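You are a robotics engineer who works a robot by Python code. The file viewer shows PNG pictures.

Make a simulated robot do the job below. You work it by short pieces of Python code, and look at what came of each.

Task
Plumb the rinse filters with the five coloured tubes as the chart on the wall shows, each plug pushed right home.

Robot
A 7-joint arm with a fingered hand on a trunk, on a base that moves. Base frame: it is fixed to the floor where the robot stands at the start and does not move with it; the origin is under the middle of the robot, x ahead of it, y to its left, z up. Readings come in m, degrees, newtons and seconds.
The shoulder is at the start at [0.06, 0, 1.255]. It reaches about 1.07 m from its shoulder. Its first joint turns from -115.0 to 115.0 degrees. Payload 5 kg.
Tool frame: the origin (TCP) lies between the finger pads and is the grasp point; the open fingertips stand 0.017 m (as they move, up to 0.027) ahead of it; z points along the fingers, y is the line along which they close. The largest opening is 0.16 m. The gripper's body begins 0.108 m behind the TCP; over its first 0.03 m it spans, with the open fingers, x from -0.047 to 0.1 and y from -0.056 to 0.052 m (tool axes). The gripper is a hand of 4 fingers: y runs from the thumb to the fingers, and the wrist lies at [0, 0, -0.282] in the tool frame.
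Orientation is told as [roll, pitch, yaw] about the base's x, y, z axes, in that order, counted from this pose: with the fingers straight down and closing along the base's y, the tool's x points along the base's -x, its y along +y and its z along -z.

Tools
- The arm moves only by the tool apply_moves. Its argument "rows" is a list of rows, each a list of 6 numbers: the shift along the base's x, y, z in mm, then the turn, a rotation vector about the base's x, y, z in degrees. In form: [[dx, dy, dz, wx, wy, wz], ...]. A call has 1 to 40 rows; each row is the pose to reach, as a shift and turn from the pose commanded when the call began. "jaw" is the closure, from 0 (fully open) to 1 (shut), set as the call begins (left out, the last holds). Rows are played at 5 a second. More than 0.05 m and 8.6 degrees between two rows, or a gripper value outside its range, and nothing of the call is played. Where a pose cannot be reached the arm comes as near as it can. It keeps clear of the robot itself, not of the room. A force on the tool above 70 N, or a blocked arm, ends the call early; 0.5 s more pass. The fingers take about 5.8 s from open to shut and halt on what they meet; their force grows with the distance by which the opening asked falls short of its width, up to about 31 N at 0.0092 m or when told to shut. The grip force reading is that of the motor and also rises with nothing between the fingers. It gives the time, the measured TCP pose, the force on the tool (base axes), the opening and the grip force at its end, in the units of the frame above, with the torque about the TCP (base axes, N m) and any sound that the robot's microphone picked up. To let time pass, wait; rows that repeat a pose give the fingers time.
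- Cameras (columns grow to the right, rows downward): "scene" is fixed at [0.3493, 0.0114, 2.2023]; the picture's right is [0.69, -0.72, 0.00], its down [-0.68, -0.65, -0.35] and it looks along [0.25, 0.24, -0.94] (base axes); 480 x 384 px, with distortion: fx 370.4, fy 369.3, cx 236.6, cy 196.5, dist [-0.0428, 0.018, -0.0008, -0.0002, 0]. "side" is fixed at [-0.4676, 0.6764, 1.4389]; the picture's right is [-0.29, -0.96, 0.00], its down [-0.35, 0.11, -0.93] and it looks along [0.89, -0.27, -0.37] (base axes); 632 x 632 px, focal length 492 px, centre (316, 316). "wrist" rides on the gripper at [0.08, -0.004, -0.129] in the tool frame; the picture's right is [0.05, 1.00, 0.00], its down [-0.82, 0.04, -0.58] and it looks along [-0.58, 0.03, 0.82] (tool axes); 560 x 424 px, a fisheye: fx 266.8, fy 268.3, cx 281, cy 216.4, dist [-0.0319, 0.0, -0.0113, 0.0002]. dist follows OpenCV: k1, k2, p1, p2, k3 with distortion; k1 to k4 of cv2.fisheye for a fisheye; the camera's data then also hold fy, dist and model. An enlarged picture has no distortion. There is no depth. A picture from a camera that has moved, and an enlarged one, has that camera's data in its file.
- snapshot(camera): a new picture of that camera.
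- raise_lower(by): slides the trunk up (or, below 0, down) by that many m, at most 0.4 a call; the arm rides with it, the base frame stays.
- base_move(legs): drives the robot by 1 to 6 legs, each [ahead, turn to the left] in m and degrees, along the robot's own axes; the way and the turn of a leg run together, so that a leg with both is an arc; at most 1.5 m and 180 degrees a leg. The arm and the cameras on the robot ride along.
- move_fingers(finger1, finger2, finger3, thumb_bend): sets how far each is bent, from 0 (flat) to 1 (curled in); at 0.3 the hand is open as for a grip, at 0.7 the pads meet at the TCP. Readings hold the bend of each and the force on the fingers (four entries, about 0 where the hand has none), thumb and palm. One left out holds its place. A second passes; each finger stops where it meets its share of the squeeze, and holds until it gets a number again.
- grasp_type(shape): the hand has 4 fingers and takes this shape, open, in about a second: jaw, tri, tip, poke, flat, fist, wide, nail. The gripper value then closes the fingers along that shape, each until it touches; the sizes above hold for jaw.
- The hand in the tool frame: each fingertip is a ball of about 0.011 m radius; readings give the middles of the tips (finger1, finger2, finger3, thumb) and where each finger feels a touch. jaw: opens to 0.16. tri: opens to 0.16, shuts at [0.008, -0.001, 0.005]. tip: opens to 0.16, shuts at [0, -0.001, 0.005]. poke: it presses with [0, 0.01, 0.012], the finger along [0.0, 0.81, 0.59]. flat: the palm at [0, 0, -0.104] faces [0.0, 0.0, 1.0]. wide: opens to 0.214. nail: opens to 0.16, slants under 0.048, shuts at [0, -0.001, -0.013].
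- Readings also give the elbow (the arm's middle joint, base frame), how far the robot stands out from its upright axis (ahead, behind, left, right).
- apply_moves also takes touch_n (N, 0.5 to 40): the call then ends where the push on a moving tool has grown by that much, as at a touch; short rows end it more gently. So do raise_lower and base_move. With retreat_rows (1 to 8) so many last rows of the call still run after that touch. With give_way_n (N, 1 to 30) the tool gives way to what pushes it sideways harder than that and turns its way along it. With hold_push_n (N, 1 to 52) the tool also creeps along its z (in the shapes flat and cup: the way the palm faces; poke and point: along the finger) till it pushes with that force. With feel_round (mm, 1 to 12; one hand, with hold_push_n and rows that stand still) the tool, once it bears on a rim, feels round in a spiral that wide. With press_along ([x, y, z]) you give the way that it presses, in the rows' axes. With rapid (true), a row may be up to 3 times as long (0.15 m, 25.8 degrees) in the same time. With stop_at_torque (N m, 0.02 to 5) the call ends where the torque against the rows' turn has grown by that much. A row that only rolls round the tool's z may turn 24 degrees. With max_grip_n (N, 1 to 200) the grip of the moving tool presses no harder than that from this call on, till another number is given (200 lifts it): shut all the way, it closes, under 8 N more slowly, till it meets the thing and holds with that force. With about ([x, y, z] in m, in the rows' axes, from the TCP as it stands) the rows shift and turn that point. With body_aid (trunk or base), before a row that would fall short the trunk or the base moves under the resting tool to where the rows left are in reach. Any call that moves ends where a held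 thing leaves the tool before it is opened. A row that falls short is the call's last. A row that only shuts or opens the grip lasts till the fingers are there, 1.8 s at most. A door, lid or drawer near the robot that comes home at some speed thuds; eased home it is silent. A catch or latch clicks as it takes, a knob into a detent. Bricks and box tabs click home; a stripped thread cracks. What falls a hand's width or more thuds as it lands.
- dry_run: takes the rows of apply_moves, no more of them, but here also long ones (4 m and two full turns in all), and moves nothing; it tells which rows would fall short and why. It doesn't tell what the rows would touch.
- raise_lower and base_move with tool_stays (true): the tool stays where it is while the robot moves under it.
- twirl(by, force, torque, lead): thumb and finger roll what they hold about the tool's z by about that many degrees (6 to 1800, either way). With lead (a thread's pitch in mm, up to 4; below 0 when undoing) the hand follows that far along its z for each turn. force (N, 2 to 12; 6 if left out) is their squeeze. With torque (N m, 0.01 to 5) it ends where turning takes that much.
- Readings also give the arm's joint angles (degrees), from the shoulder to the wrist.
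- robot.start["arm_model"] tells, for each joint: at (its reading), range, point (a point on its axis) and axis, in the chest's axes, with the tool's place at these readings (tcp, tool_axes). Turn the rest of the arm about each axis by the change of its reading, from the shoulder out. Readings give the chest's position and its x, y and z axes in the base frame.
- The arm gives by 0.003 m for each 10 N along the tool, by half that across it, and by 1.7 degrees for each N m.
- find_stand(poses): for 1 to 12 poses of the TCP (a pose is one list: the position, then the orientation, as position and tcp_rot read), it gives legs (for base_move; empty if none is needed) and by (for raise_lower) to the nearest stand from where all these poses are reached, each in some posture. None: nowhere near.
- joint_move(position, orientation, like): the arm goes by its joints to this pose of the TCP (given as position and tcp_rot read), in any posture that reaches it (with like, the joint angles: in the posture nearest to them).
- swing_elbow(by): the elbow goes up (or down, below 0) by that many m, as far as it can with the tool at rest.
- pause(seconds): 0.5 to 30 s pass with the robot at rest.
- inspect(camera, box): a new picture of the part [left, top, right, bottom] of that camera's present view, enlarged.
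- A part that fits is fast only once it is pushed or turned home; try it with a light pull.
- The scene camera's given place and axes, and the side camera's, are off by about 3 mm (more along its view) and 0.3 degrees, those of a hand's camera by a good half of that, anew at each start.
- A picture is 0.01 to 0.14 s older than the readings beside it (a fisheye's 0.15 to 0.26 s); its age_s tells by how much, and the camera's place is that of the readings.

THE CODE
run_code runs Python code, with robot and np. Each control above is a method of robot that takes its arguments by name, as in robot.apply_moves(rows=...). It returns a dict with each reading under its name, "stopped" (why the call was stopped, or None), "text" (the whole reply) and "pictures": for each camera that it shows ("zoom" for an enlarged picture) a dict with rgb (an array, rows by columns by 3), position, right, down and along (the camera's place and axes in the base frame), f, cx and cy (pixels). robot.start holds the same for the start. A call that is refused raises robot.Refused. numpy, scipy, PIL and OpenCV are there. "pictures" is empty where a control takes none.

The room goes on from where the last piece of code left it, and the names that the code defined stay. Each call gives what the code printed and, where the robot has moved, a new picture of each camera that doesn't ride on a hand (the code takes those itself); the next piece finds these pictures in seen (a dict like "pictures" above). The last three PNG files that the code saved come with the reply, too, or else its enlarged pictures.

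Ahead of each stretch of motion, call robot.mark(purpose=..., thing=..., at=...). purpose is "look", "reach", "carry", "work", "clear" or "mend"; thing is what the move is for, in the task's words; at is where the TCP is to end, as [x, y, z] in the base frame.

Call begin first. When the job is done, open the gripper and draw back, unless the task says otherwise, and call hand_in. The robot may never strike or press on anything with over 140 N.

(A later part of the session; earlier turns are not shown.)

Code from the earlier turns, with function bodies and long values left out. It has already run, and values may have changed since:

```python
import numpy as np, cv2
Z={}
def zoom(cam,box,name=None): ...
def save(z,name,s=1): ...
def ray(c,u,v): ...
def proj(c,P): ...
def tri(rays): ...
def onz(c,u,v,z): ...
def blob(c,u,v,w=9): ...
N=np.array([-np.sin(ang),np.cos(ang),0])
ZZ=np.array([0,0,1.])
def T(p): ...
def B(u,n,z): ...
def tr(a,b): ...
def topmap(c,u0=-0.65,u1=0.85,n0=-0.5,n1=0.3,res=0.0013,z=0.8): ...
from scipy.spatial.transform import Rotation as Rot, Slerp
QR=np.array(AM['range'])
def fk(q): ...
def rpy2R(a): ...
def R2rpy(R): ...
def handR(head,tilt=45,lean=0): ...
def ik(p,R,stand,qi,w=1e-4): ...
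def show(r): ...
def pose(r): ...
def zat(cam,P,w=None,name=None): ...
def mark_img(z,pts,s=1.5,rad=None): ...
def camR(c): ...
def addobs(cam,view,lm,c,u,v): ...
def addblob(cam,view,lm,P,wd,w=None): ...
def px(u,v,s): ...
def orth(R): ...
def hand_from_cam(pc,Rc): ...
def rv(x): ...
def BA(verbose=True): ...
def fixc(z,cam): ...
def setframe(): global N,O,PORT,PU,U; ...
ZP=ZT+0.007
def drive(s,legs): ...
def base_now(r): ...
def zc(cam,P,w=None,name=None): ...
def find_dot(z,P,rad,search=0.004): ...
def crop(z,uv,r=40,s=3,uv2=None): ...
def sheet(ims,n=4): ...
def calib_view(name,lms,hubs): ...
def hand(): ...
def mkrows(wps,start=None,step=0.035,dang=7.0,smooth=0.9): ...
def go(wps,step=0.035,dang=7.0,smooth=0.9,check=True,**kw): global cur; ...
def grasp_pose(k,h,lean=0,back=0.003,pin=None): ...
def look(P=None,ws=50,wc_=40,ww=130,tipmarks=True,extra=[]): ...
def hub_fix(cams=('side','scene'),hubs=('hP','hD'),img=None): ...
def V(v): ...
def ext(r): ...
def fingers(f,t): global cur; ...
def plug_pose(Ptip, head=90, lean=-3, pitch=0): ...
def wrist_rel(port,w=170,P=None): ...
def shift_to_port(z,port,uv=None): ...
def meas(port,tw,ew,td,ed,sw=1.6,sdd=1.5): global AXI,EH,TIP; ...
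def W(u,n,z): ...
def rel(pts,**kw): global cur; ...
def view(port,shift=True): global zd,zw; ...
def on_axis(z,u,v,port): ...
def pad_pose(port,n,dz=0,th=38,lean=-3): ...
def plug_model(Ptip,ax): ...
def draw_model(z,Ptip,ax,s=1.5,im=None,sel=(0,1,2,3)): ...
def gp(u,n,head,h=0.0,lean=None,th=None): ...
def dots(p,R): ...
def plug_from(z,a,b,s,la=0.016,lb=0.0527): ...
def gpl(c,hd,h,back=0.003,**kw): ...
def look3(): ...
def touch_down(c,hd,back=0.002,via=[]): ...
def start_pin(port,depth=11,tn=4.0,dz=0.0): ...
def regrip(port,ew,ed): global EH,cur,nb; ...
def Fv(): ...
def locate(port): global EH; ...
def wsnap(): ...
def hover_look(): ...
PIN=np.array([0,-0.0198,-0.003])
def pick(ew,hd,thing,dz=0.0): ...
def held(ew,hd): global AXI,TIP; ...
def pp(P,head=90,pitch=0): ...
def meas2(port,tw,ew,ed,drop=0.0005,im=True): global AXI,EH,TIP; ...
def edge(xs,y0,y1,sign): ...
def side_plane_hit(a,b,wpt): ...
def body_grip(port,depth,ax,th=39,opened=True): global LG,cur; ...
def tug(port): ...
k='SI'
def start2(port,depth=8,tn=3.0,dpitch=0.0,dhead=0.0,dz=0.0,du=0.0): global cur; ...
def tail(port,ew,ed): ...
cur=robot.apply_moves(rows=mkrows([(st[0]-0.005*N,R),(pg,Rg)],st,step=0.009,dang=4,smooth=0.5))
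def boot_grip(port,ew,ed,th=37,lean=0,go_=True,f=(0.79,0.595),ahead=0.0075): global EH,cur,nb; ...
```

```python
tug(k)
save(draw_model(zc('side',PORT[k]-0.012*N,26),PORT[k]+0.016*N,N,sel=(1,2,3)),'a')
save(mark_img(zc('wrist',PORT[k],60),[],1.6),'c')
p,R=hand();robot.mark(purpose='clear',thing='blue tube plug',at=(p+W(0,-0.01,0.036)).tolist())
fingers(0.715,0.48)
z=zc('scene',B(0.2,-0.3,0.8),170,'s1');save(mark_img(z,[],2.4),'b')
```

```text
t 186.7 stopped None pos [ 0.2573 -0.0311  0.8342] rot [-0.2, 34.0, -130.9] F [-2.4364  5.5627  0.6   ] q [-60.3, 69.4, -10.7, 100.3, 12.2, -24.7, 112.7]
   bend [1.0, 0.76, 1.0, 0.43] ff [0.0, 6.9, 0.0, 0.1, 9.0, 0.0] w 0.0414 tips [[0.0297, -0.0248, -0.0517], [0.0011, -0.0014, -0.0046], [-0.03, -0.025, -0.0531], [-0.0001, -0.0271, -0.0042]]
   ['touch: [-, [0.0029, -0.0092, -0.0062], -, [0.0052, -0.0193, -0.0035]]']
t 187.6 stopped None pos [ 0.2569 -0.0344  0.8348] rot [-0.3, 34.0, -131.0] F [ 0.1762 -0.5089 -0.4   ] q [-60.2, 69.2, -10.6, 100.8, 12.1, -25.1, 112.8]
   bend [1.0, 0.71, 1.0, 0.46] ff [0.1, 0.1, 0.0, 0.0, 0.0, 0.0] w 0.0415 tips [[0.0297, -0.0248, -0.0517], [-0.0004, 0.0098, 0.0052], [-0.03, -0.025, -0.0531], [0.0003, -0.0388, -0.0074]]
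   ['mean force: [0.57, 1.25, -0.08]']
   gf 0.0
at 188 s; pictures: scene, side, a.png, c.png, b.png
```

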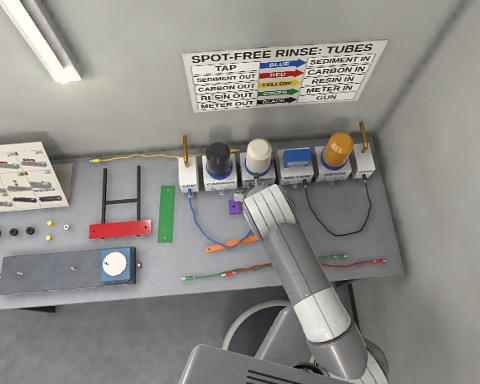

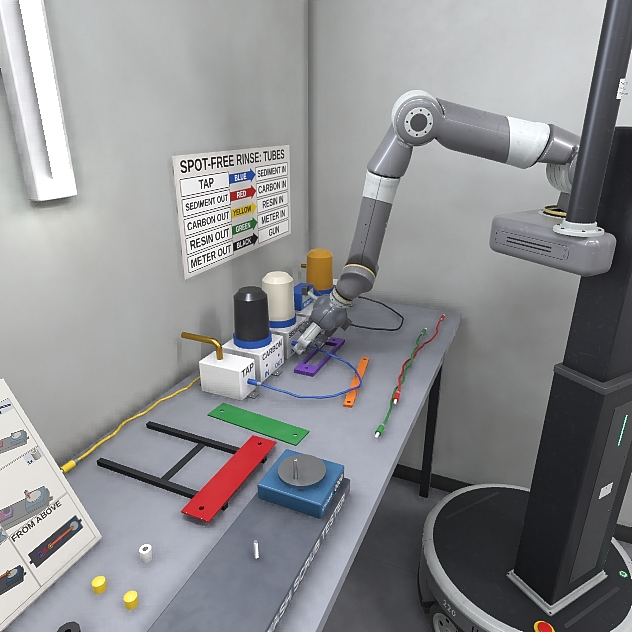

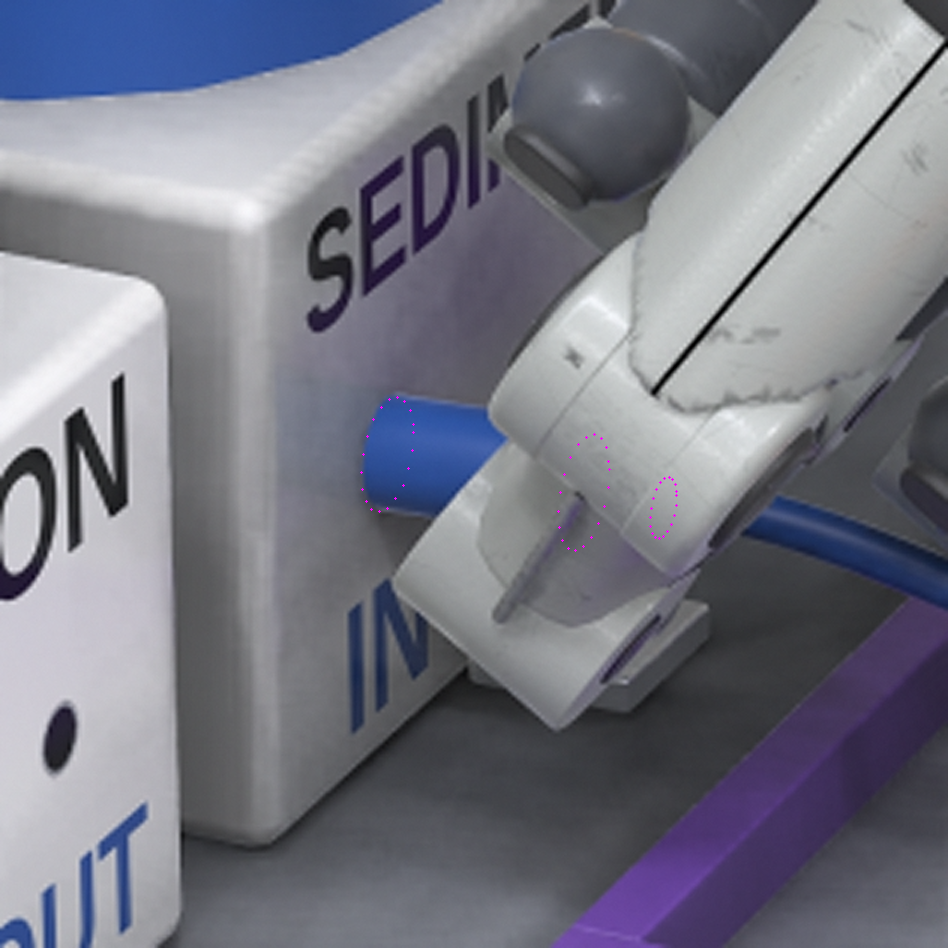

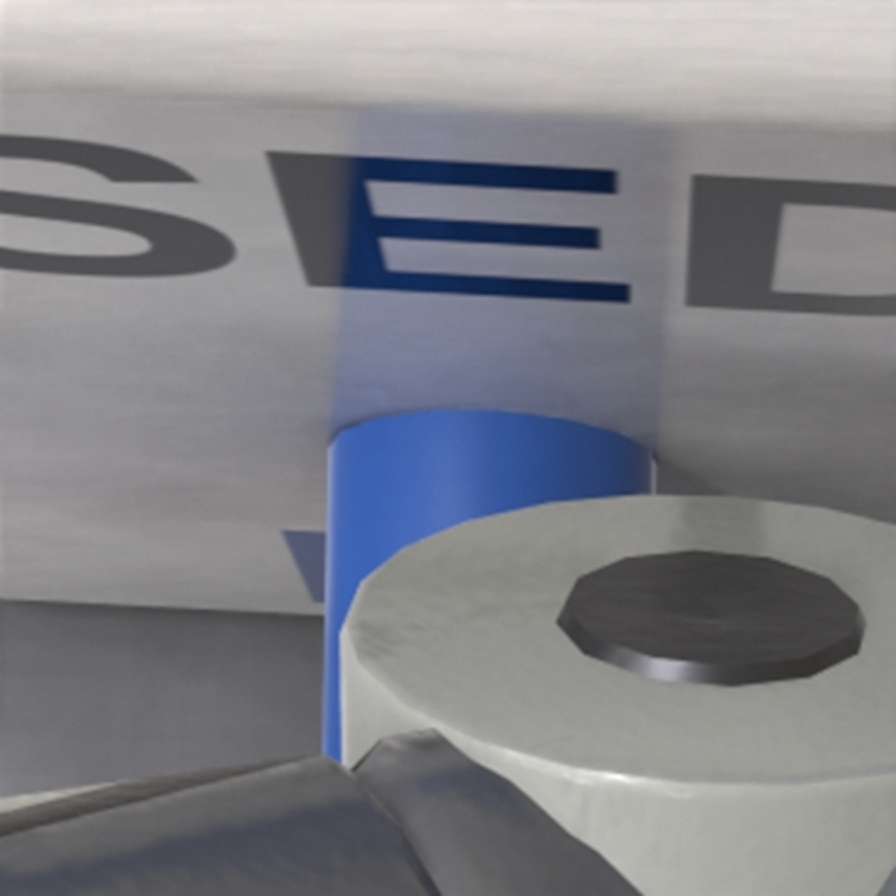

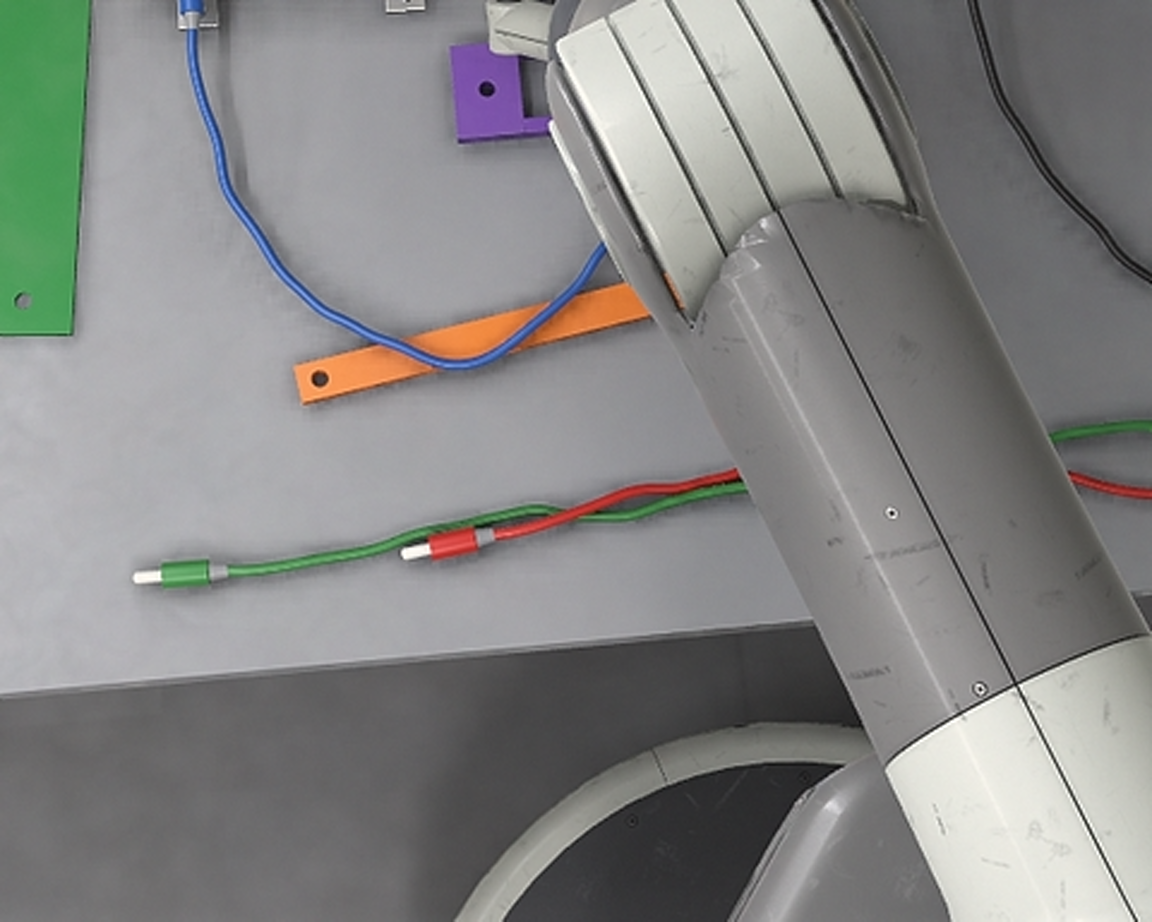

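```python
z=zc('scene',B(0.14,-0.34,0.8),40,'s2');save(mark_img(z,[],2),'a')
z=zc('side',B(0.14,-0.34,0.8),50,'s3');save(mark_img(z,[],1.5),'b')
print(QR)
def simq(wps,stand=None,qs=None,n=4,start=None):
    b=base_now(cur);stand=stand or (b[0],b[1],b[2],cur['chest position'][2])
    q=np.array(cur['joint angles']) if qs is None else qs;p0,R0=start or hand()
    for w in wps:
        sl=Slerp([0,1],Rot.from_matrix([R0,w[1]]))
        for t in np.linspace(0,1,n+1)[1:]:
            q,e=ik(p0+(w[0]-p0)*t,sl(t).as_matrix(),stand,q)
        print(np.round(q),round(e,4));p0,R0=w[0],w[1]
    return q
p,R=hand();c=np.array([0.1275,-0.3417]);hd=186.2
wps=[(p+W(0,-0.01,0.036),R,1.8),gp(0.20,-0.2,135,0.09),gp(0.135,-0.33,180,0.05),(*gpl(c,hd,0.017),1.6)]
simq([(p,R)]+wps+[gp(0.09,-0.25,150,0.08),gp(0.09,-0.12,105,0.07),gp(0.092,-0.04,90,0.033),gp(0.092,-0.02,90,0.033,th=33)])
```

```text
[[-112.  112.]
 [ -18.  155.]
 [-147.  147.]
 [   2.  147.]
 [-164.  164.]
 [-164.  164.]
 [-172.  172.]]
[-52.  68.  -1. 101.  26. -28.  92.] 0.0
[-52.  63.  -0. 106.  27. -27.  91.] 0.0
[-43.  56.   0. 126. -29. -44. 103.] 0.0
[-49.  63.  -0. 122. -64. -43.  98.] 0.0
[-50.  68.  -0. 117. -68. -43.  97.] 0.0
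[-57.  58.   0. 123. -31. -43. 104.] 0.0
[-66.  61.  -0. 111.  21. -33. 100.] 0.0
[-66.  70.  -0.  94.  49. -26.  82.] 0.0
[-65.  70.  -0.  89.  56. -19.  69.] 0.0
at 188 s; pictures: a.png, b.png
```

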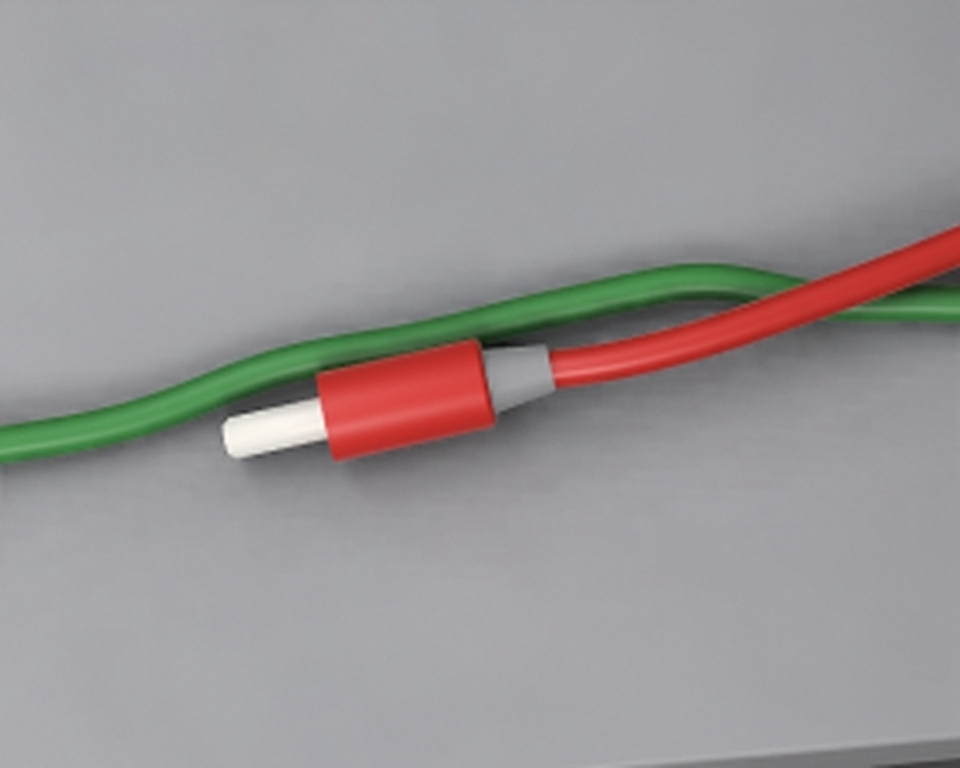

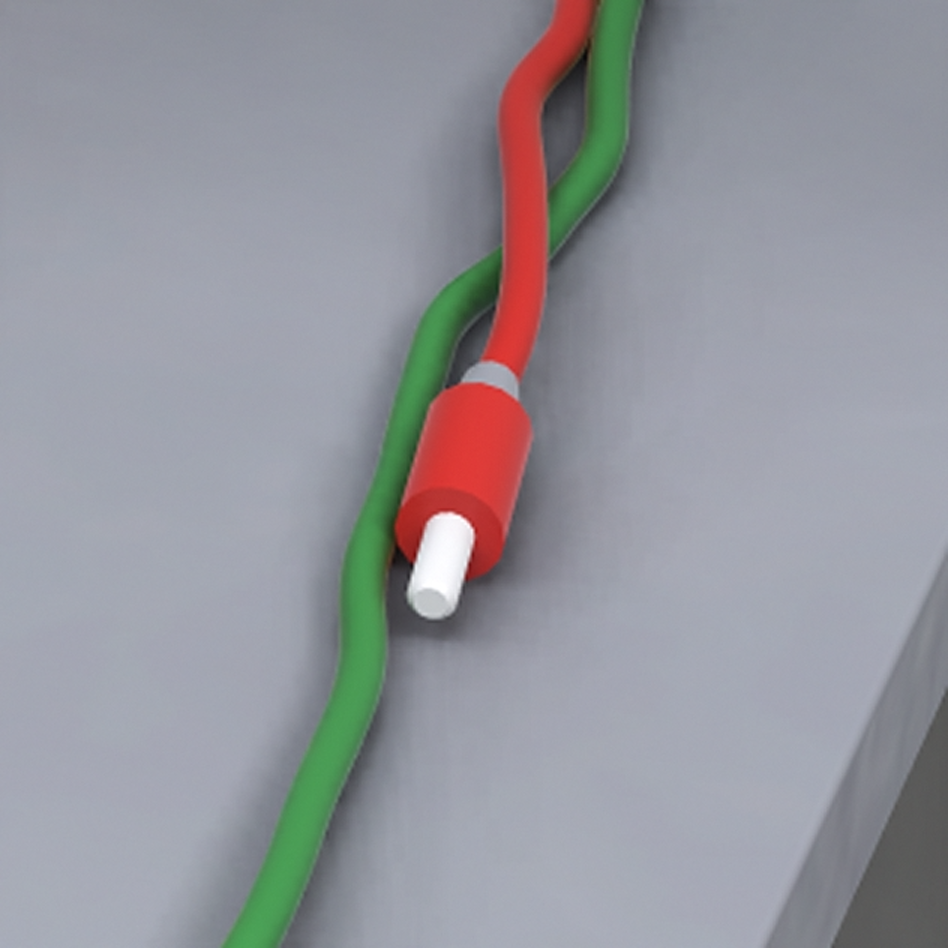

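```python
c,hd=plug_from(Z['s2'],(225,438),(553,367),2,0.0,0.0527);hd%=360
p,R=hand()
wps=[(p+W(0,-0.01,0.036),R,1.8),gp(0.20,-0.2,135,0.09),gp(0.135,-0.33,180,0.05),(*gpl(c,hd,0.017),1.6)]
robot.mark(purpose='reach',thing='red tube plug',at=gpl(c,hd,0)[0].tolist())
go(wps,step=0.04,dang=7.5,smooth=0.7)
fingers(0.755,0.48)
look3()
```

```text
centre [ 0.1283 -0.3414  0.8065] head -172.948508498245 len err -0.00024573329110443715
dry: 17 every row is in reach
fingertips at the last pose, as now bent (base frame): [[0.485, 0.175, 0.888], [0.495, 0.206, 0.823], [0.525, 0.147, 0.854], [0.474, 0.163, 0.835]]
t 191.5 stopped None pos [ 0.1281 -0.3213  0.8261] rot [-3.2, 36.0, -35.4] F [0.5089 0.1762 0.1   ] q [-54.5, 68.2, -4.4, 116.4, -67.4, -47.4, 100.3]
   bend [1.0, 0.71, 1.0, 0.5] ff [0.1, 0.0, 0.1, 0.0, 0.0, 0.0] w 0.0417 tips [[0.0297, -0.0248, -0.0517], [-0.0004, 0.0098, 0.0052], [-0.03, -0.025, -0.0531], [0.0003, -0.0388, -0.0074]]
   ["joints allow a turn about the tool's z of: [80.0, -320.0]"]
t 192.3 stopped None pos [ 0.128  -0.3212  0.8264] rot [-3.0, 35.9, -35.6] F [0.3678 0.1863 0.    ] q [-54.5, 68.1, -4.4, 116.5, -67.3, -47.3, 100.3]
   bend [1.0, 0.75, 1.0, 0.43] ff [0.1, 0.0, 0.1, 0.0, 0.0, 0.1] w 0.0472 tips [[0.0297, -0.0248, -0.0517], [0.0001, -0.0001, -0.0002], [-0.03, -0.025, -0.0531], [0.0001, -0.045, -0.0027]]
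   ['mean force: [0.12, -0.3, -0.18]']
   gf 0.0
at 192 s; pictures: scene, side, a.png, b.png, c.png
```

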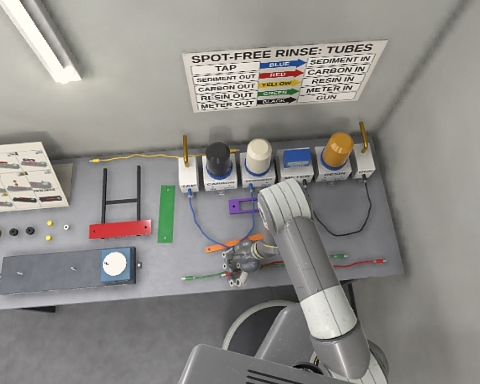

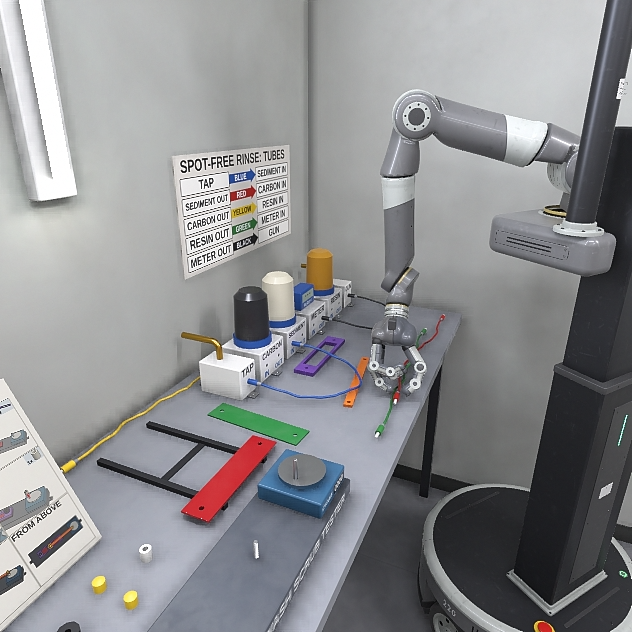

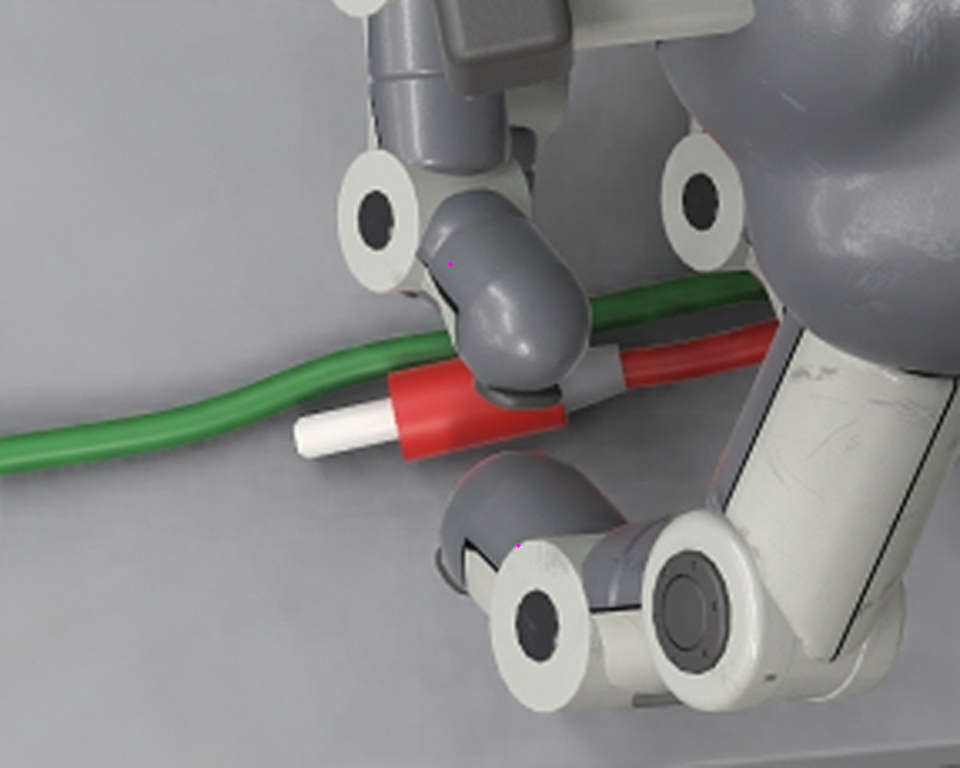

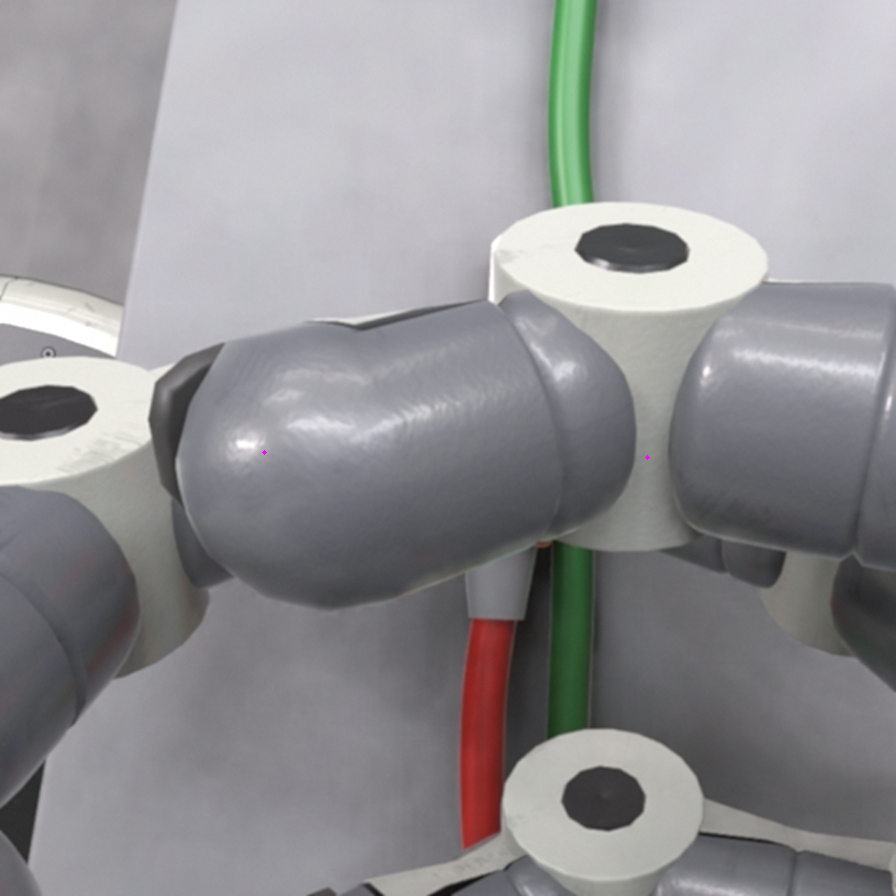

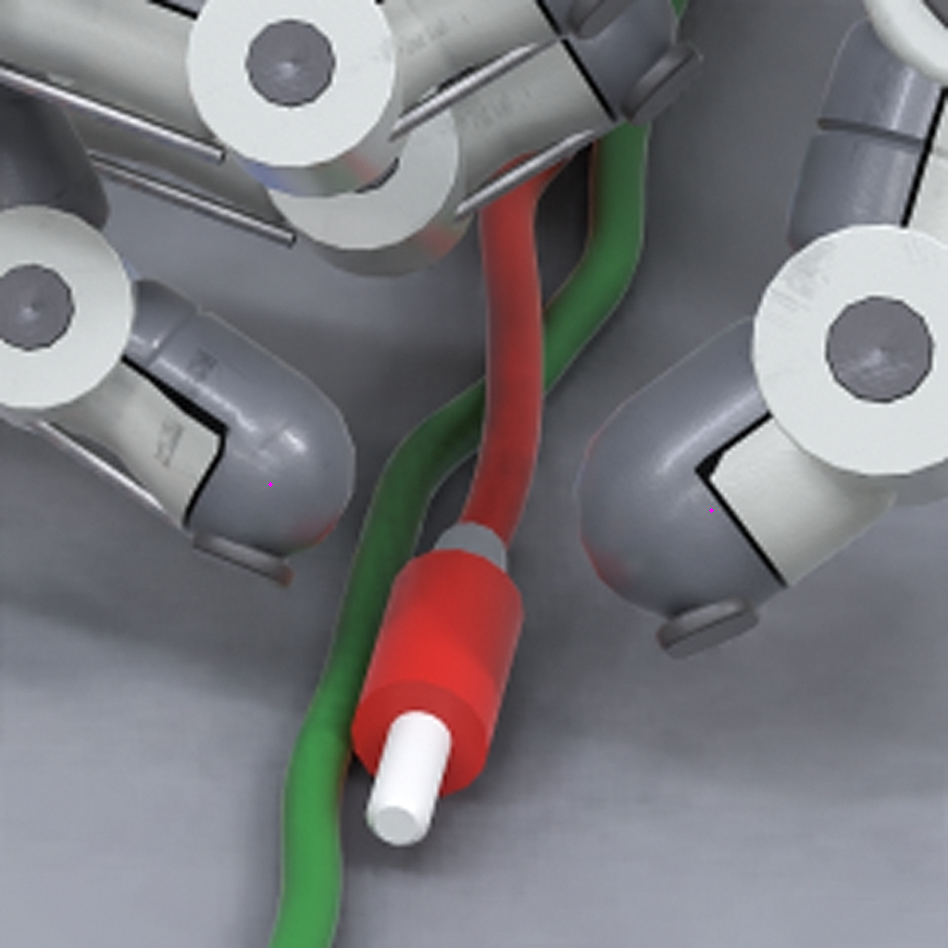

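```python
e=T(onz(Z['lw'],*px(496,618,1.6),ZP));a=np.radians(hd);cw=e+0.0235*np.array([np.cos(a),np.sin(a),0]);print(c,cw,hd)
print('hub',[V(x)*1e3 if i==0 else x for i,x in enumerate(hub_fix())])
lf=np.array([-np.sin(a),np.cos(a),0])
go([gpl(cw+0.001*lf,hd,0.0082),gpl(cw+0.014*lf,hd+3,0.0078),gpl(cw+0.020*lf,hd+5,0.005),(*gpl(cw+0.021*lf,hd+5,0.002),1.2)],step=0.0055,smooth=0.45,check=False,touch_n=9)
look3()
```

```text
[ 0.1283 -0.3414  0.8065] [ 0.1259 -0.343   0.8065] 187.051491501755
hub [array([1.8172, 1.2844, 0.9353]), [np.float64(0.1), np.float64(0.07), np.float64(0.08), np.float64(0.08)]]
t 194.2 stopped None pos [ 0.1263 -0.342   0.8149] rot [-3.2, 35.9, -30.7] F [ 0.0148 -0.7809 -0.3   ] q [-55.6, 70.1, -4.5, 115.9, -69.1, -47.4, 97.8]
   bend [1.0, 0.75, 1.0, 0.43] ff [0.1, 0.2, 0.0, 0.1, 0.1, 0.0] w 0.0474 tips [[0.0297, -0.0248, -0.0517], [0.0003, 0.0001, -0.0024], [-0.03, -0.025, -0.0531], [0.0001, -0.045, -0.0027]]
   ["joints allow a turn about the tool's z of: [80.0, -310.0]"]
at 194 s; pictures: scene, side, a.png, b.png, c.png
```

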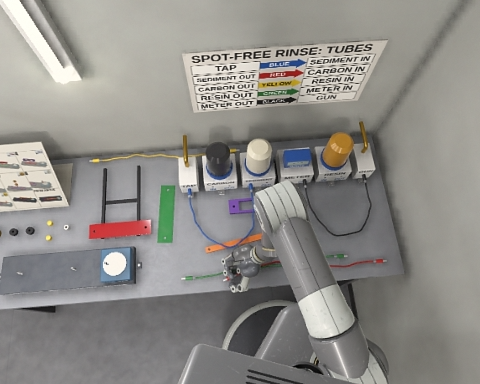

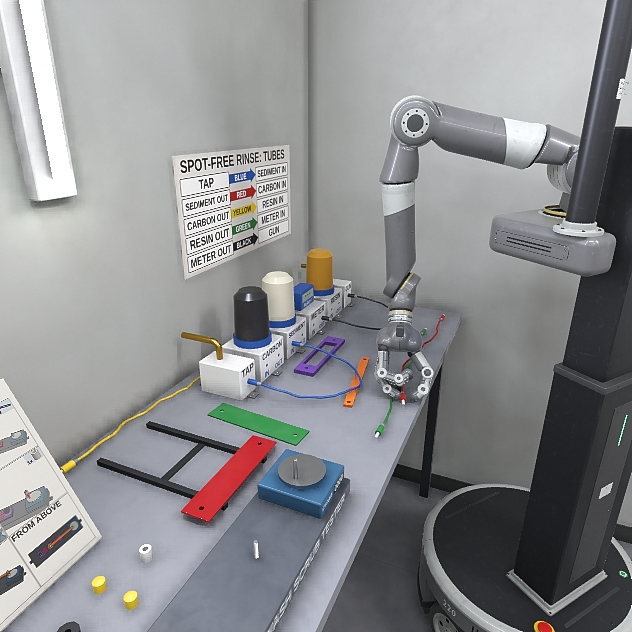

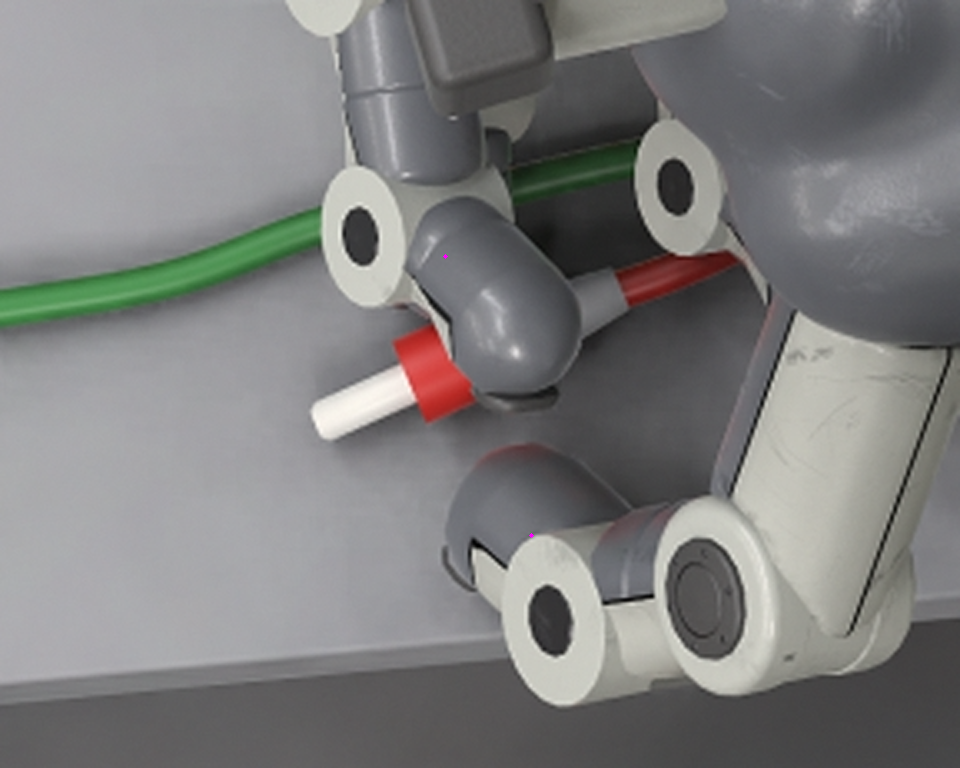

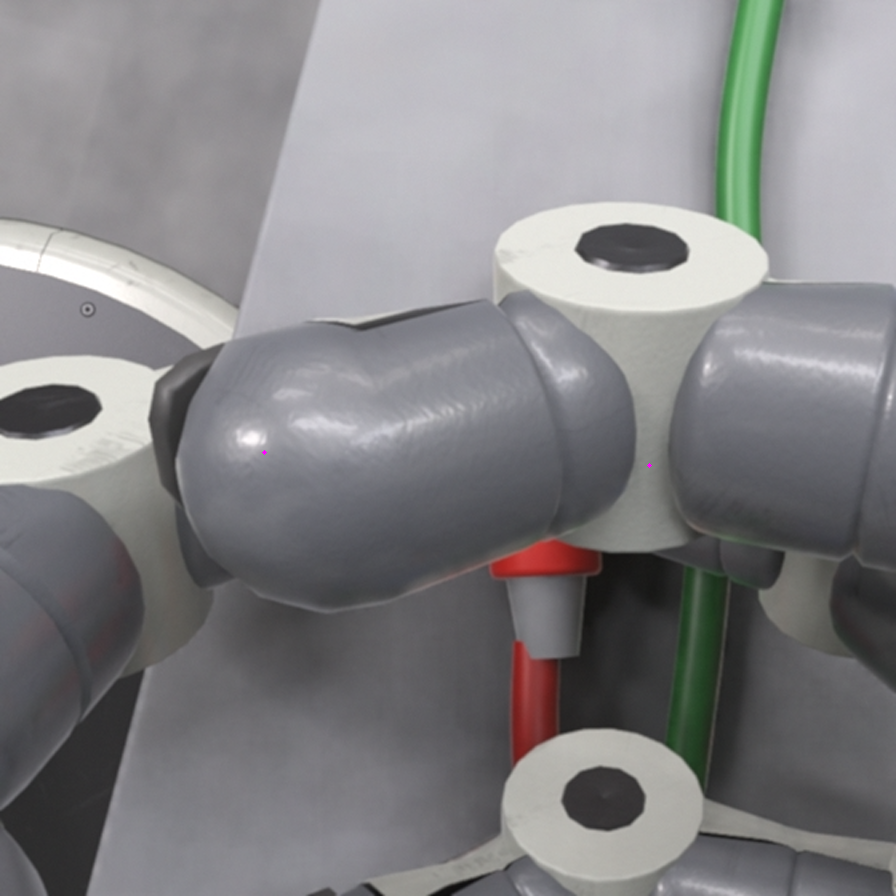

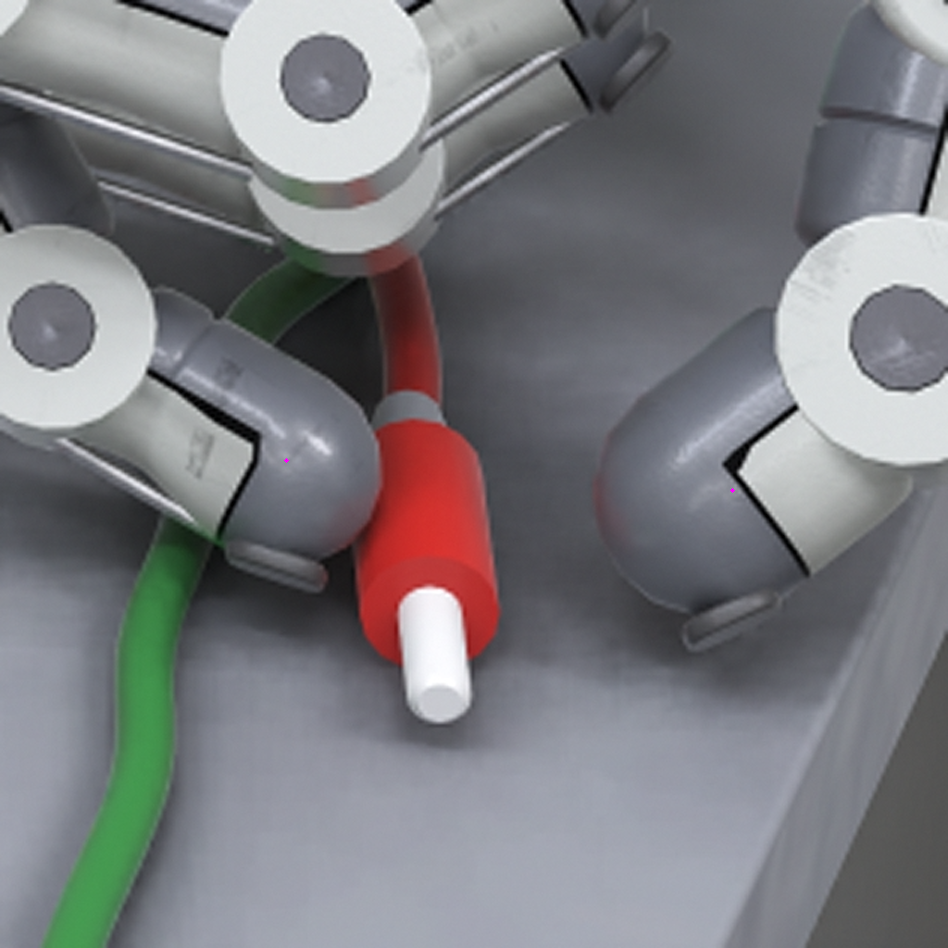

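```python
c,hd=plug_from(Z['ls'],(316,422),(620,286),2,0.0,0.0527);hd%=360
p,R=Z['lw']['H'];e=T(onz(Z['lw'],*px(548,655,1.6),ZP));a=np.radians(hd);cw=e+0.0235*np.array([np.cos(a),np.sin(a),0]);print(cw,T(p+R@PIN),R.T@(B(*cw)-p))
lf=np.array([-np.sin(a),np.cos(a),0])
def press_close(tgt,st=None):
    global cur
    cur=robot.apply_moves(rows=mkrows([tgt],st or Z['lw']['H'],step=0.004,dang=3));show(cur);ext(cur)
    if Fv()[2]<2.5:
        rel([(0,0,-(5.5-Fv()[2])*0.55)])
    if Fv()[2]<2.0: print('no table yet');return
    fingers(0.79,0.555)
press_close(gpl(cw+0.007*lf,hd-3,-0.0026,0.0035))
look3()
```

```text
centre [ 0.1319 -0.356   0.8065] head -161.19286833069054 len err -0.0007125115739725213
[ 0.1303 -0.357   0.8065] [ 0.1317 -0.3622  0.8168] [-0.0057 -0.014   0.0053]
t 195.5 stopped None pos [ 0.1262 -0.3437  0.8118] rot [-3.6, 35.9, -26.7] F [-3.567  -0.3111  9.5   ] q [-56.6, 70.8, -5.4, 113.6, -74.5, -48.0, 100.8]
   bend [1.0, 0.75, 1.0, 0.48] ff [0.0, 4.9, 0.1, 0.0, 1.3, 0.0] w 0.0439 tips [[0.0297, -0.0248, -0.0517], [0.0003, 0.0001, -0.0024], [-0.03, -0.025, -0.0531], [0.0006, -0.042, -0.005]]
   ['touch: [-, [-0.0066, -0.0055, 0.0089], -, [-0.0076, -0.038, 0.0106]]']
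t 196.8 stopped None pos [ 0.1277 -0.3447  0.8089] rot [-3.9, 35.7, -27.1] F [-0.9827 -0.8511  4.7   ] q [-56.6, 70.9, -5.5, 113.6, -74.6, -47.9, 100.8]
   bend [1.0, 0.77, 1.0, 0.43] ff [0.1, 12.3, 0.1, 0.1, 14.0, 0.0] w 0.0404 tips [[0.0297, -0.0248, -0.0517], [-0.0002, -0.0038, -0.0062], [-0.03, -0.025, -0.0531], [-0.0006, -0.0311, -0.0057]]
   ['mean force: [-2.18, 0.44, 8.11]', 'touch: [-, [-0.002, -0.0098, -0.0003], -, [-0.0021, -0.0235, -0.0002]]']
   gf 12.6
at 197 s; pictures: scene, side, a.png, b.png, c.png
```

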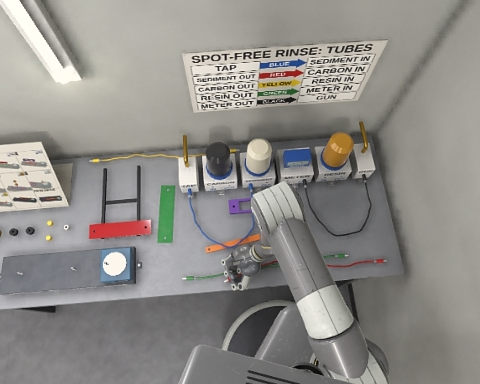

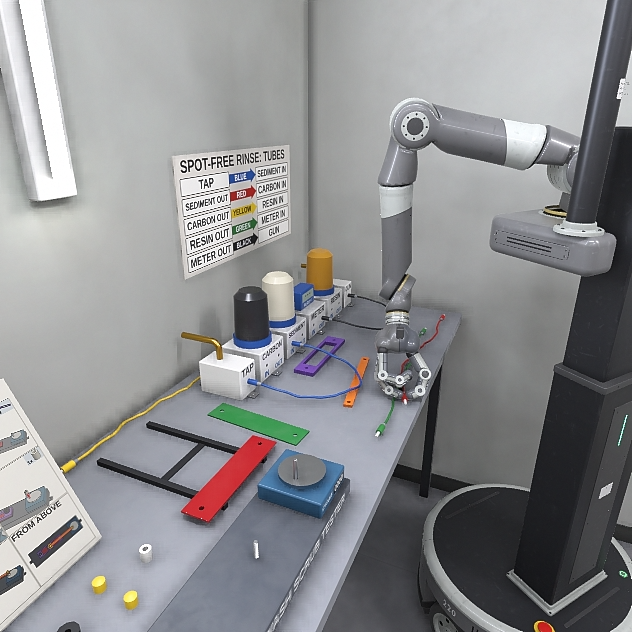

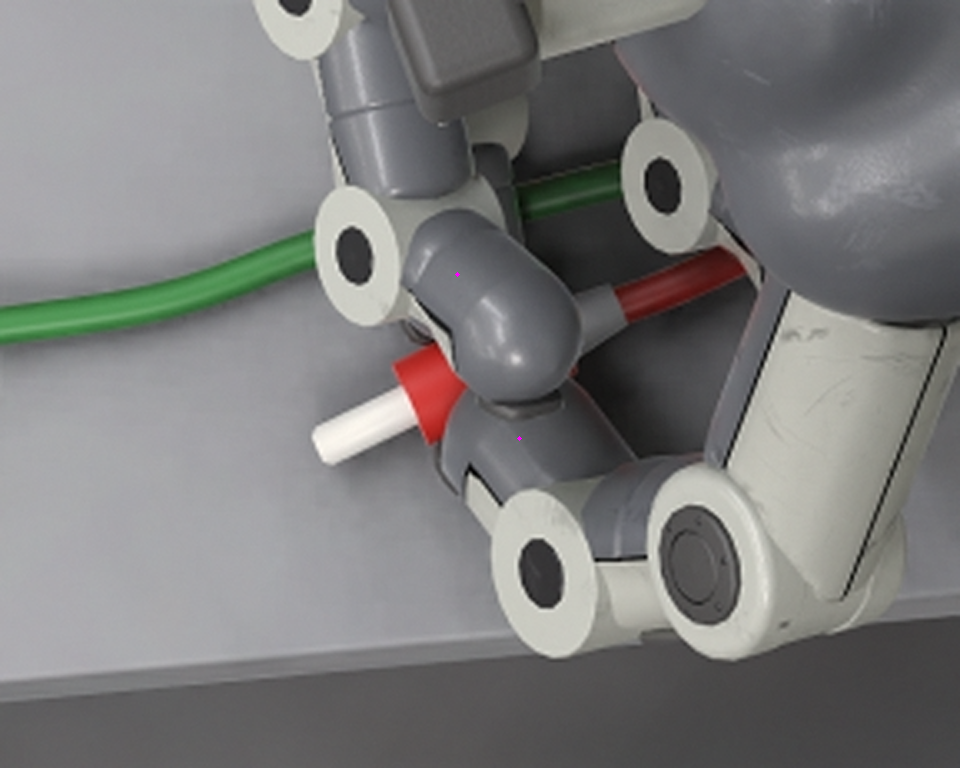

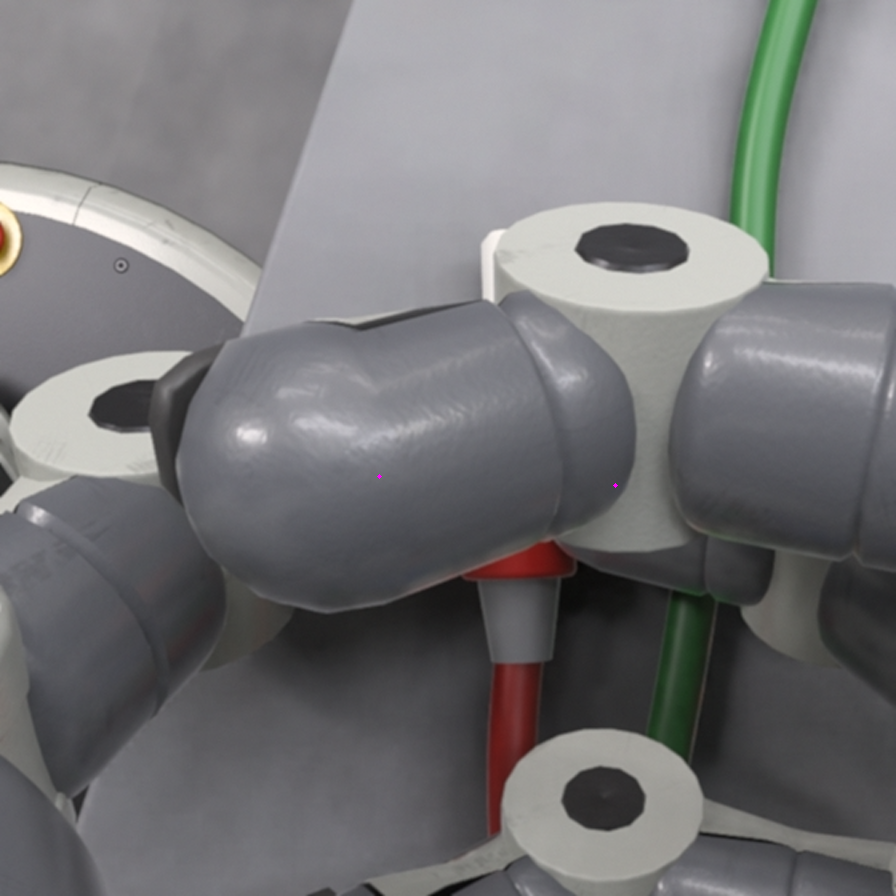

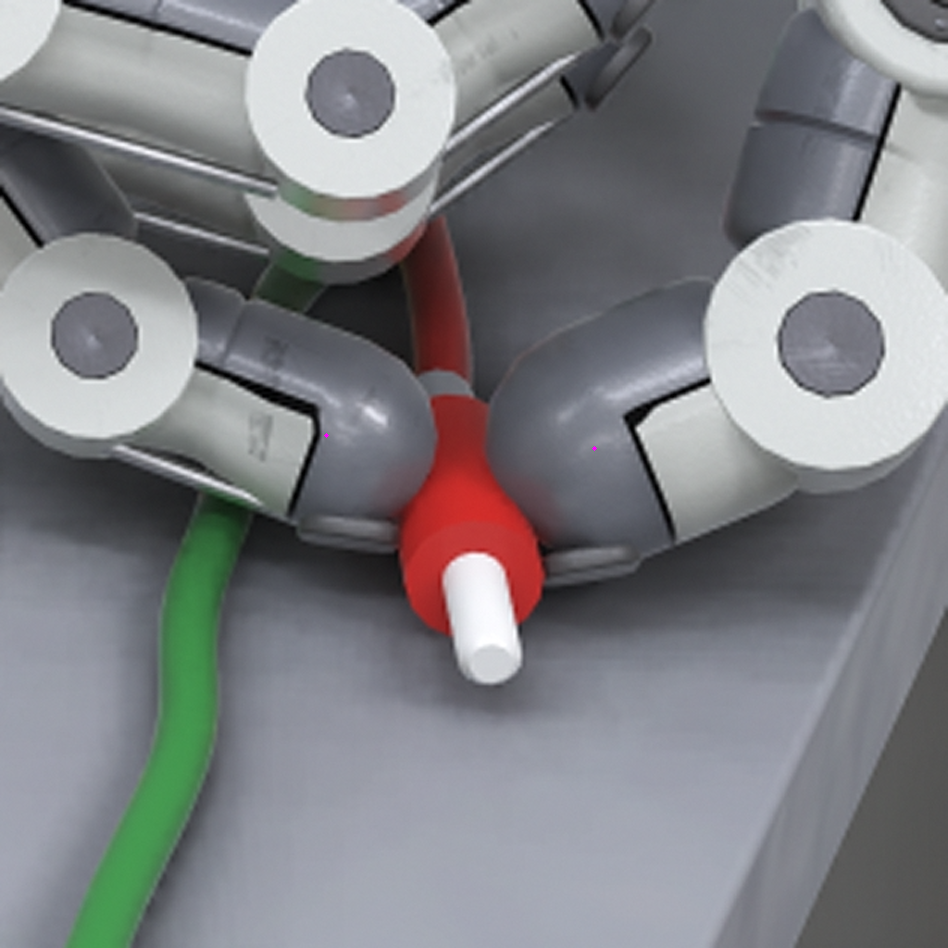

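```python
c,hd=plug_from(Z['lw'],(506,236),(521,660),1.6,0.0,0.0527);hd%=360
held((521,660),hd)
p,R=hand();k='CI'
wps=[(p+0.018*ZZ,R,3),pp(B(0.085,-0.31,0.89),170),pp(B(0.08,-0.17,0.91),120),pp(B(0.09,-0.06,0.858),93),(*pp(PORT[k]-0.013*N),1.6)]
robot.mark(purpose='carry',thing='red tube plug to CARBON IN',at=wps[-1][0].tolist())
rows=go(wps,step=0.032,dang=6.5,smooth=0.7,check='only')
if robot.dry_run(rows=rows)['text'].startswith('every row'):
    go(wps,step=0.032,dang=6.5,smooth=0.7,check=False)
    view(k)
    z=zc('scene',B(0.4,-0.22,0.8),220,'s1');save(mark_img(z,[],2.4),'c')
```

```text
centre [ 0.1343 -0.3584  0.8065] head -159.57583007655256 len err -0.0009307191137505541
TIP [ 0.0204 -0.0184  0.0185] AXI [ 0.8049 -0.0775  0.5883]
dry: 23 every row is in reach
fingertips at the last pose, as now bent (base frame): [[0.642, 0.431, 0.901], [0.658, 0.42, 0.845], [0.607, 0.398, 0.866], [0.638, 0.44, 0.846]]
t 199.9 stopped stopped in row 13: the held thing left the tool; the commanded pose is now the measured one pos [ 0.1126 -0.2261  0.9035] rot [-2.8, 35.7, -89.3] F [ 0.7154  0.0904 -0.2   ] q [-58.6, 55.6, 2.2, 128.3, -7.4, -45.3, 100.6]
   bend [1.0, 0.79, 1.0, 0.44] ff [0.0, 0.1, 0.1, 0.0, 0.0, 0.0] w 0.0389 tips [[0.0297, -0.0248, -0.0517], [-0.0005, -0.0077, -0.0088], [-0.03, -0.025, -0.0531], [-0.0001, -0.0259, -0.0079]]
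   ["joints allow a turn about the tool's z of: [190.0, -140.0]", 'stopped in row 13: the held thing left the tool; the commanded pose is now the measured one']
Traceback (most recent call last):
  File "code110", line 9, in <module>
    view(k)
    ~~~~^^^
  File "code34", line 10, in view
    zw,e,b=shift_to_port(zw,port);print('shift',V(e)*1e3)
           ~~~~~~~~~~~~~^^^^^^^^^
  File "code32", line 7, in shift_to_port
    b=find_dot(z,PORT[port],0.0035,0.002) if uv is None else uv
      ~~~~~~~~^^^^^^^^^^^^^^^^^^^^^^^^^^^
  File "code19", line 17, in find_dot
    i=np.unravel_index(np.argmin(g[v0-k:v0+k,u0-k:u0+k]),(2*k,2*k))
                       ~~~~~~~~~^^^^^^^^^^^^^^^^^^^^^^^^
ValueError: attempt to get argmin of an empty sequence
at 200 s; pictures: scene, side, 701_zoom.png
```

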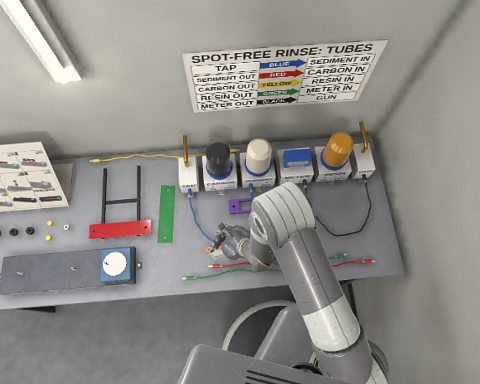

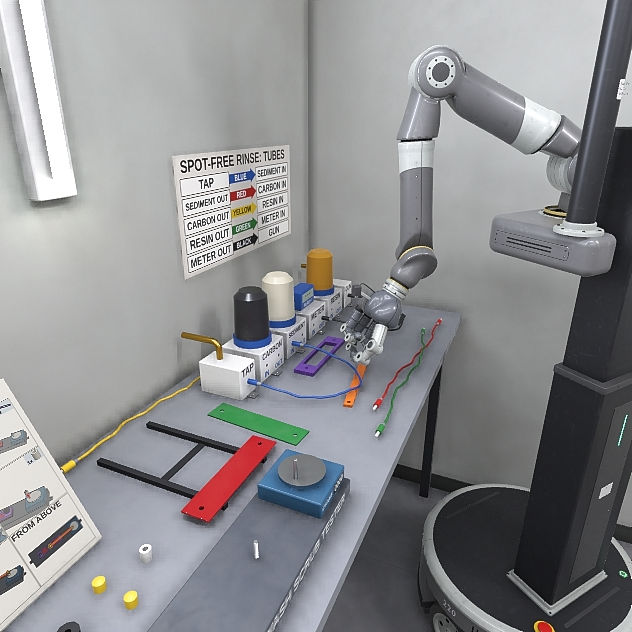

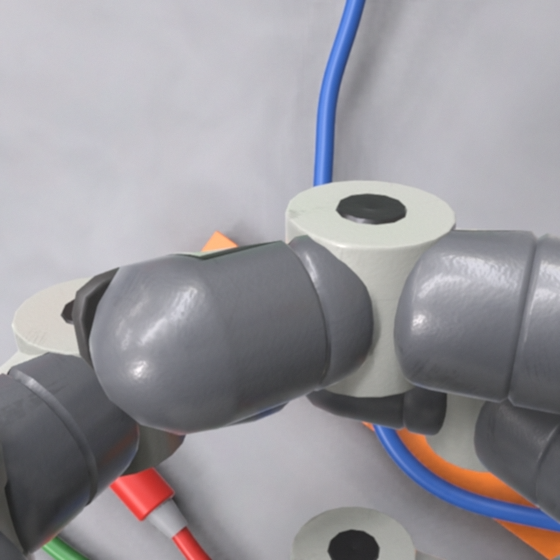

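```python
z=zc('scene',B(0.35,-0.25,0.8),230,'s1');save(mark_img(z,[],2.4),'c')
z=zc('scene',B(0.08,-0.30,0.8),40,'s2');save(mark_img(z,[],2),'a')
z=zc('side',B(0.3,-0.3,0.8),150,'s3');save(mark_img(z,[],1.5),'b')
```

```text
at 200 s; pictures: c.png, a.png, b.png
```

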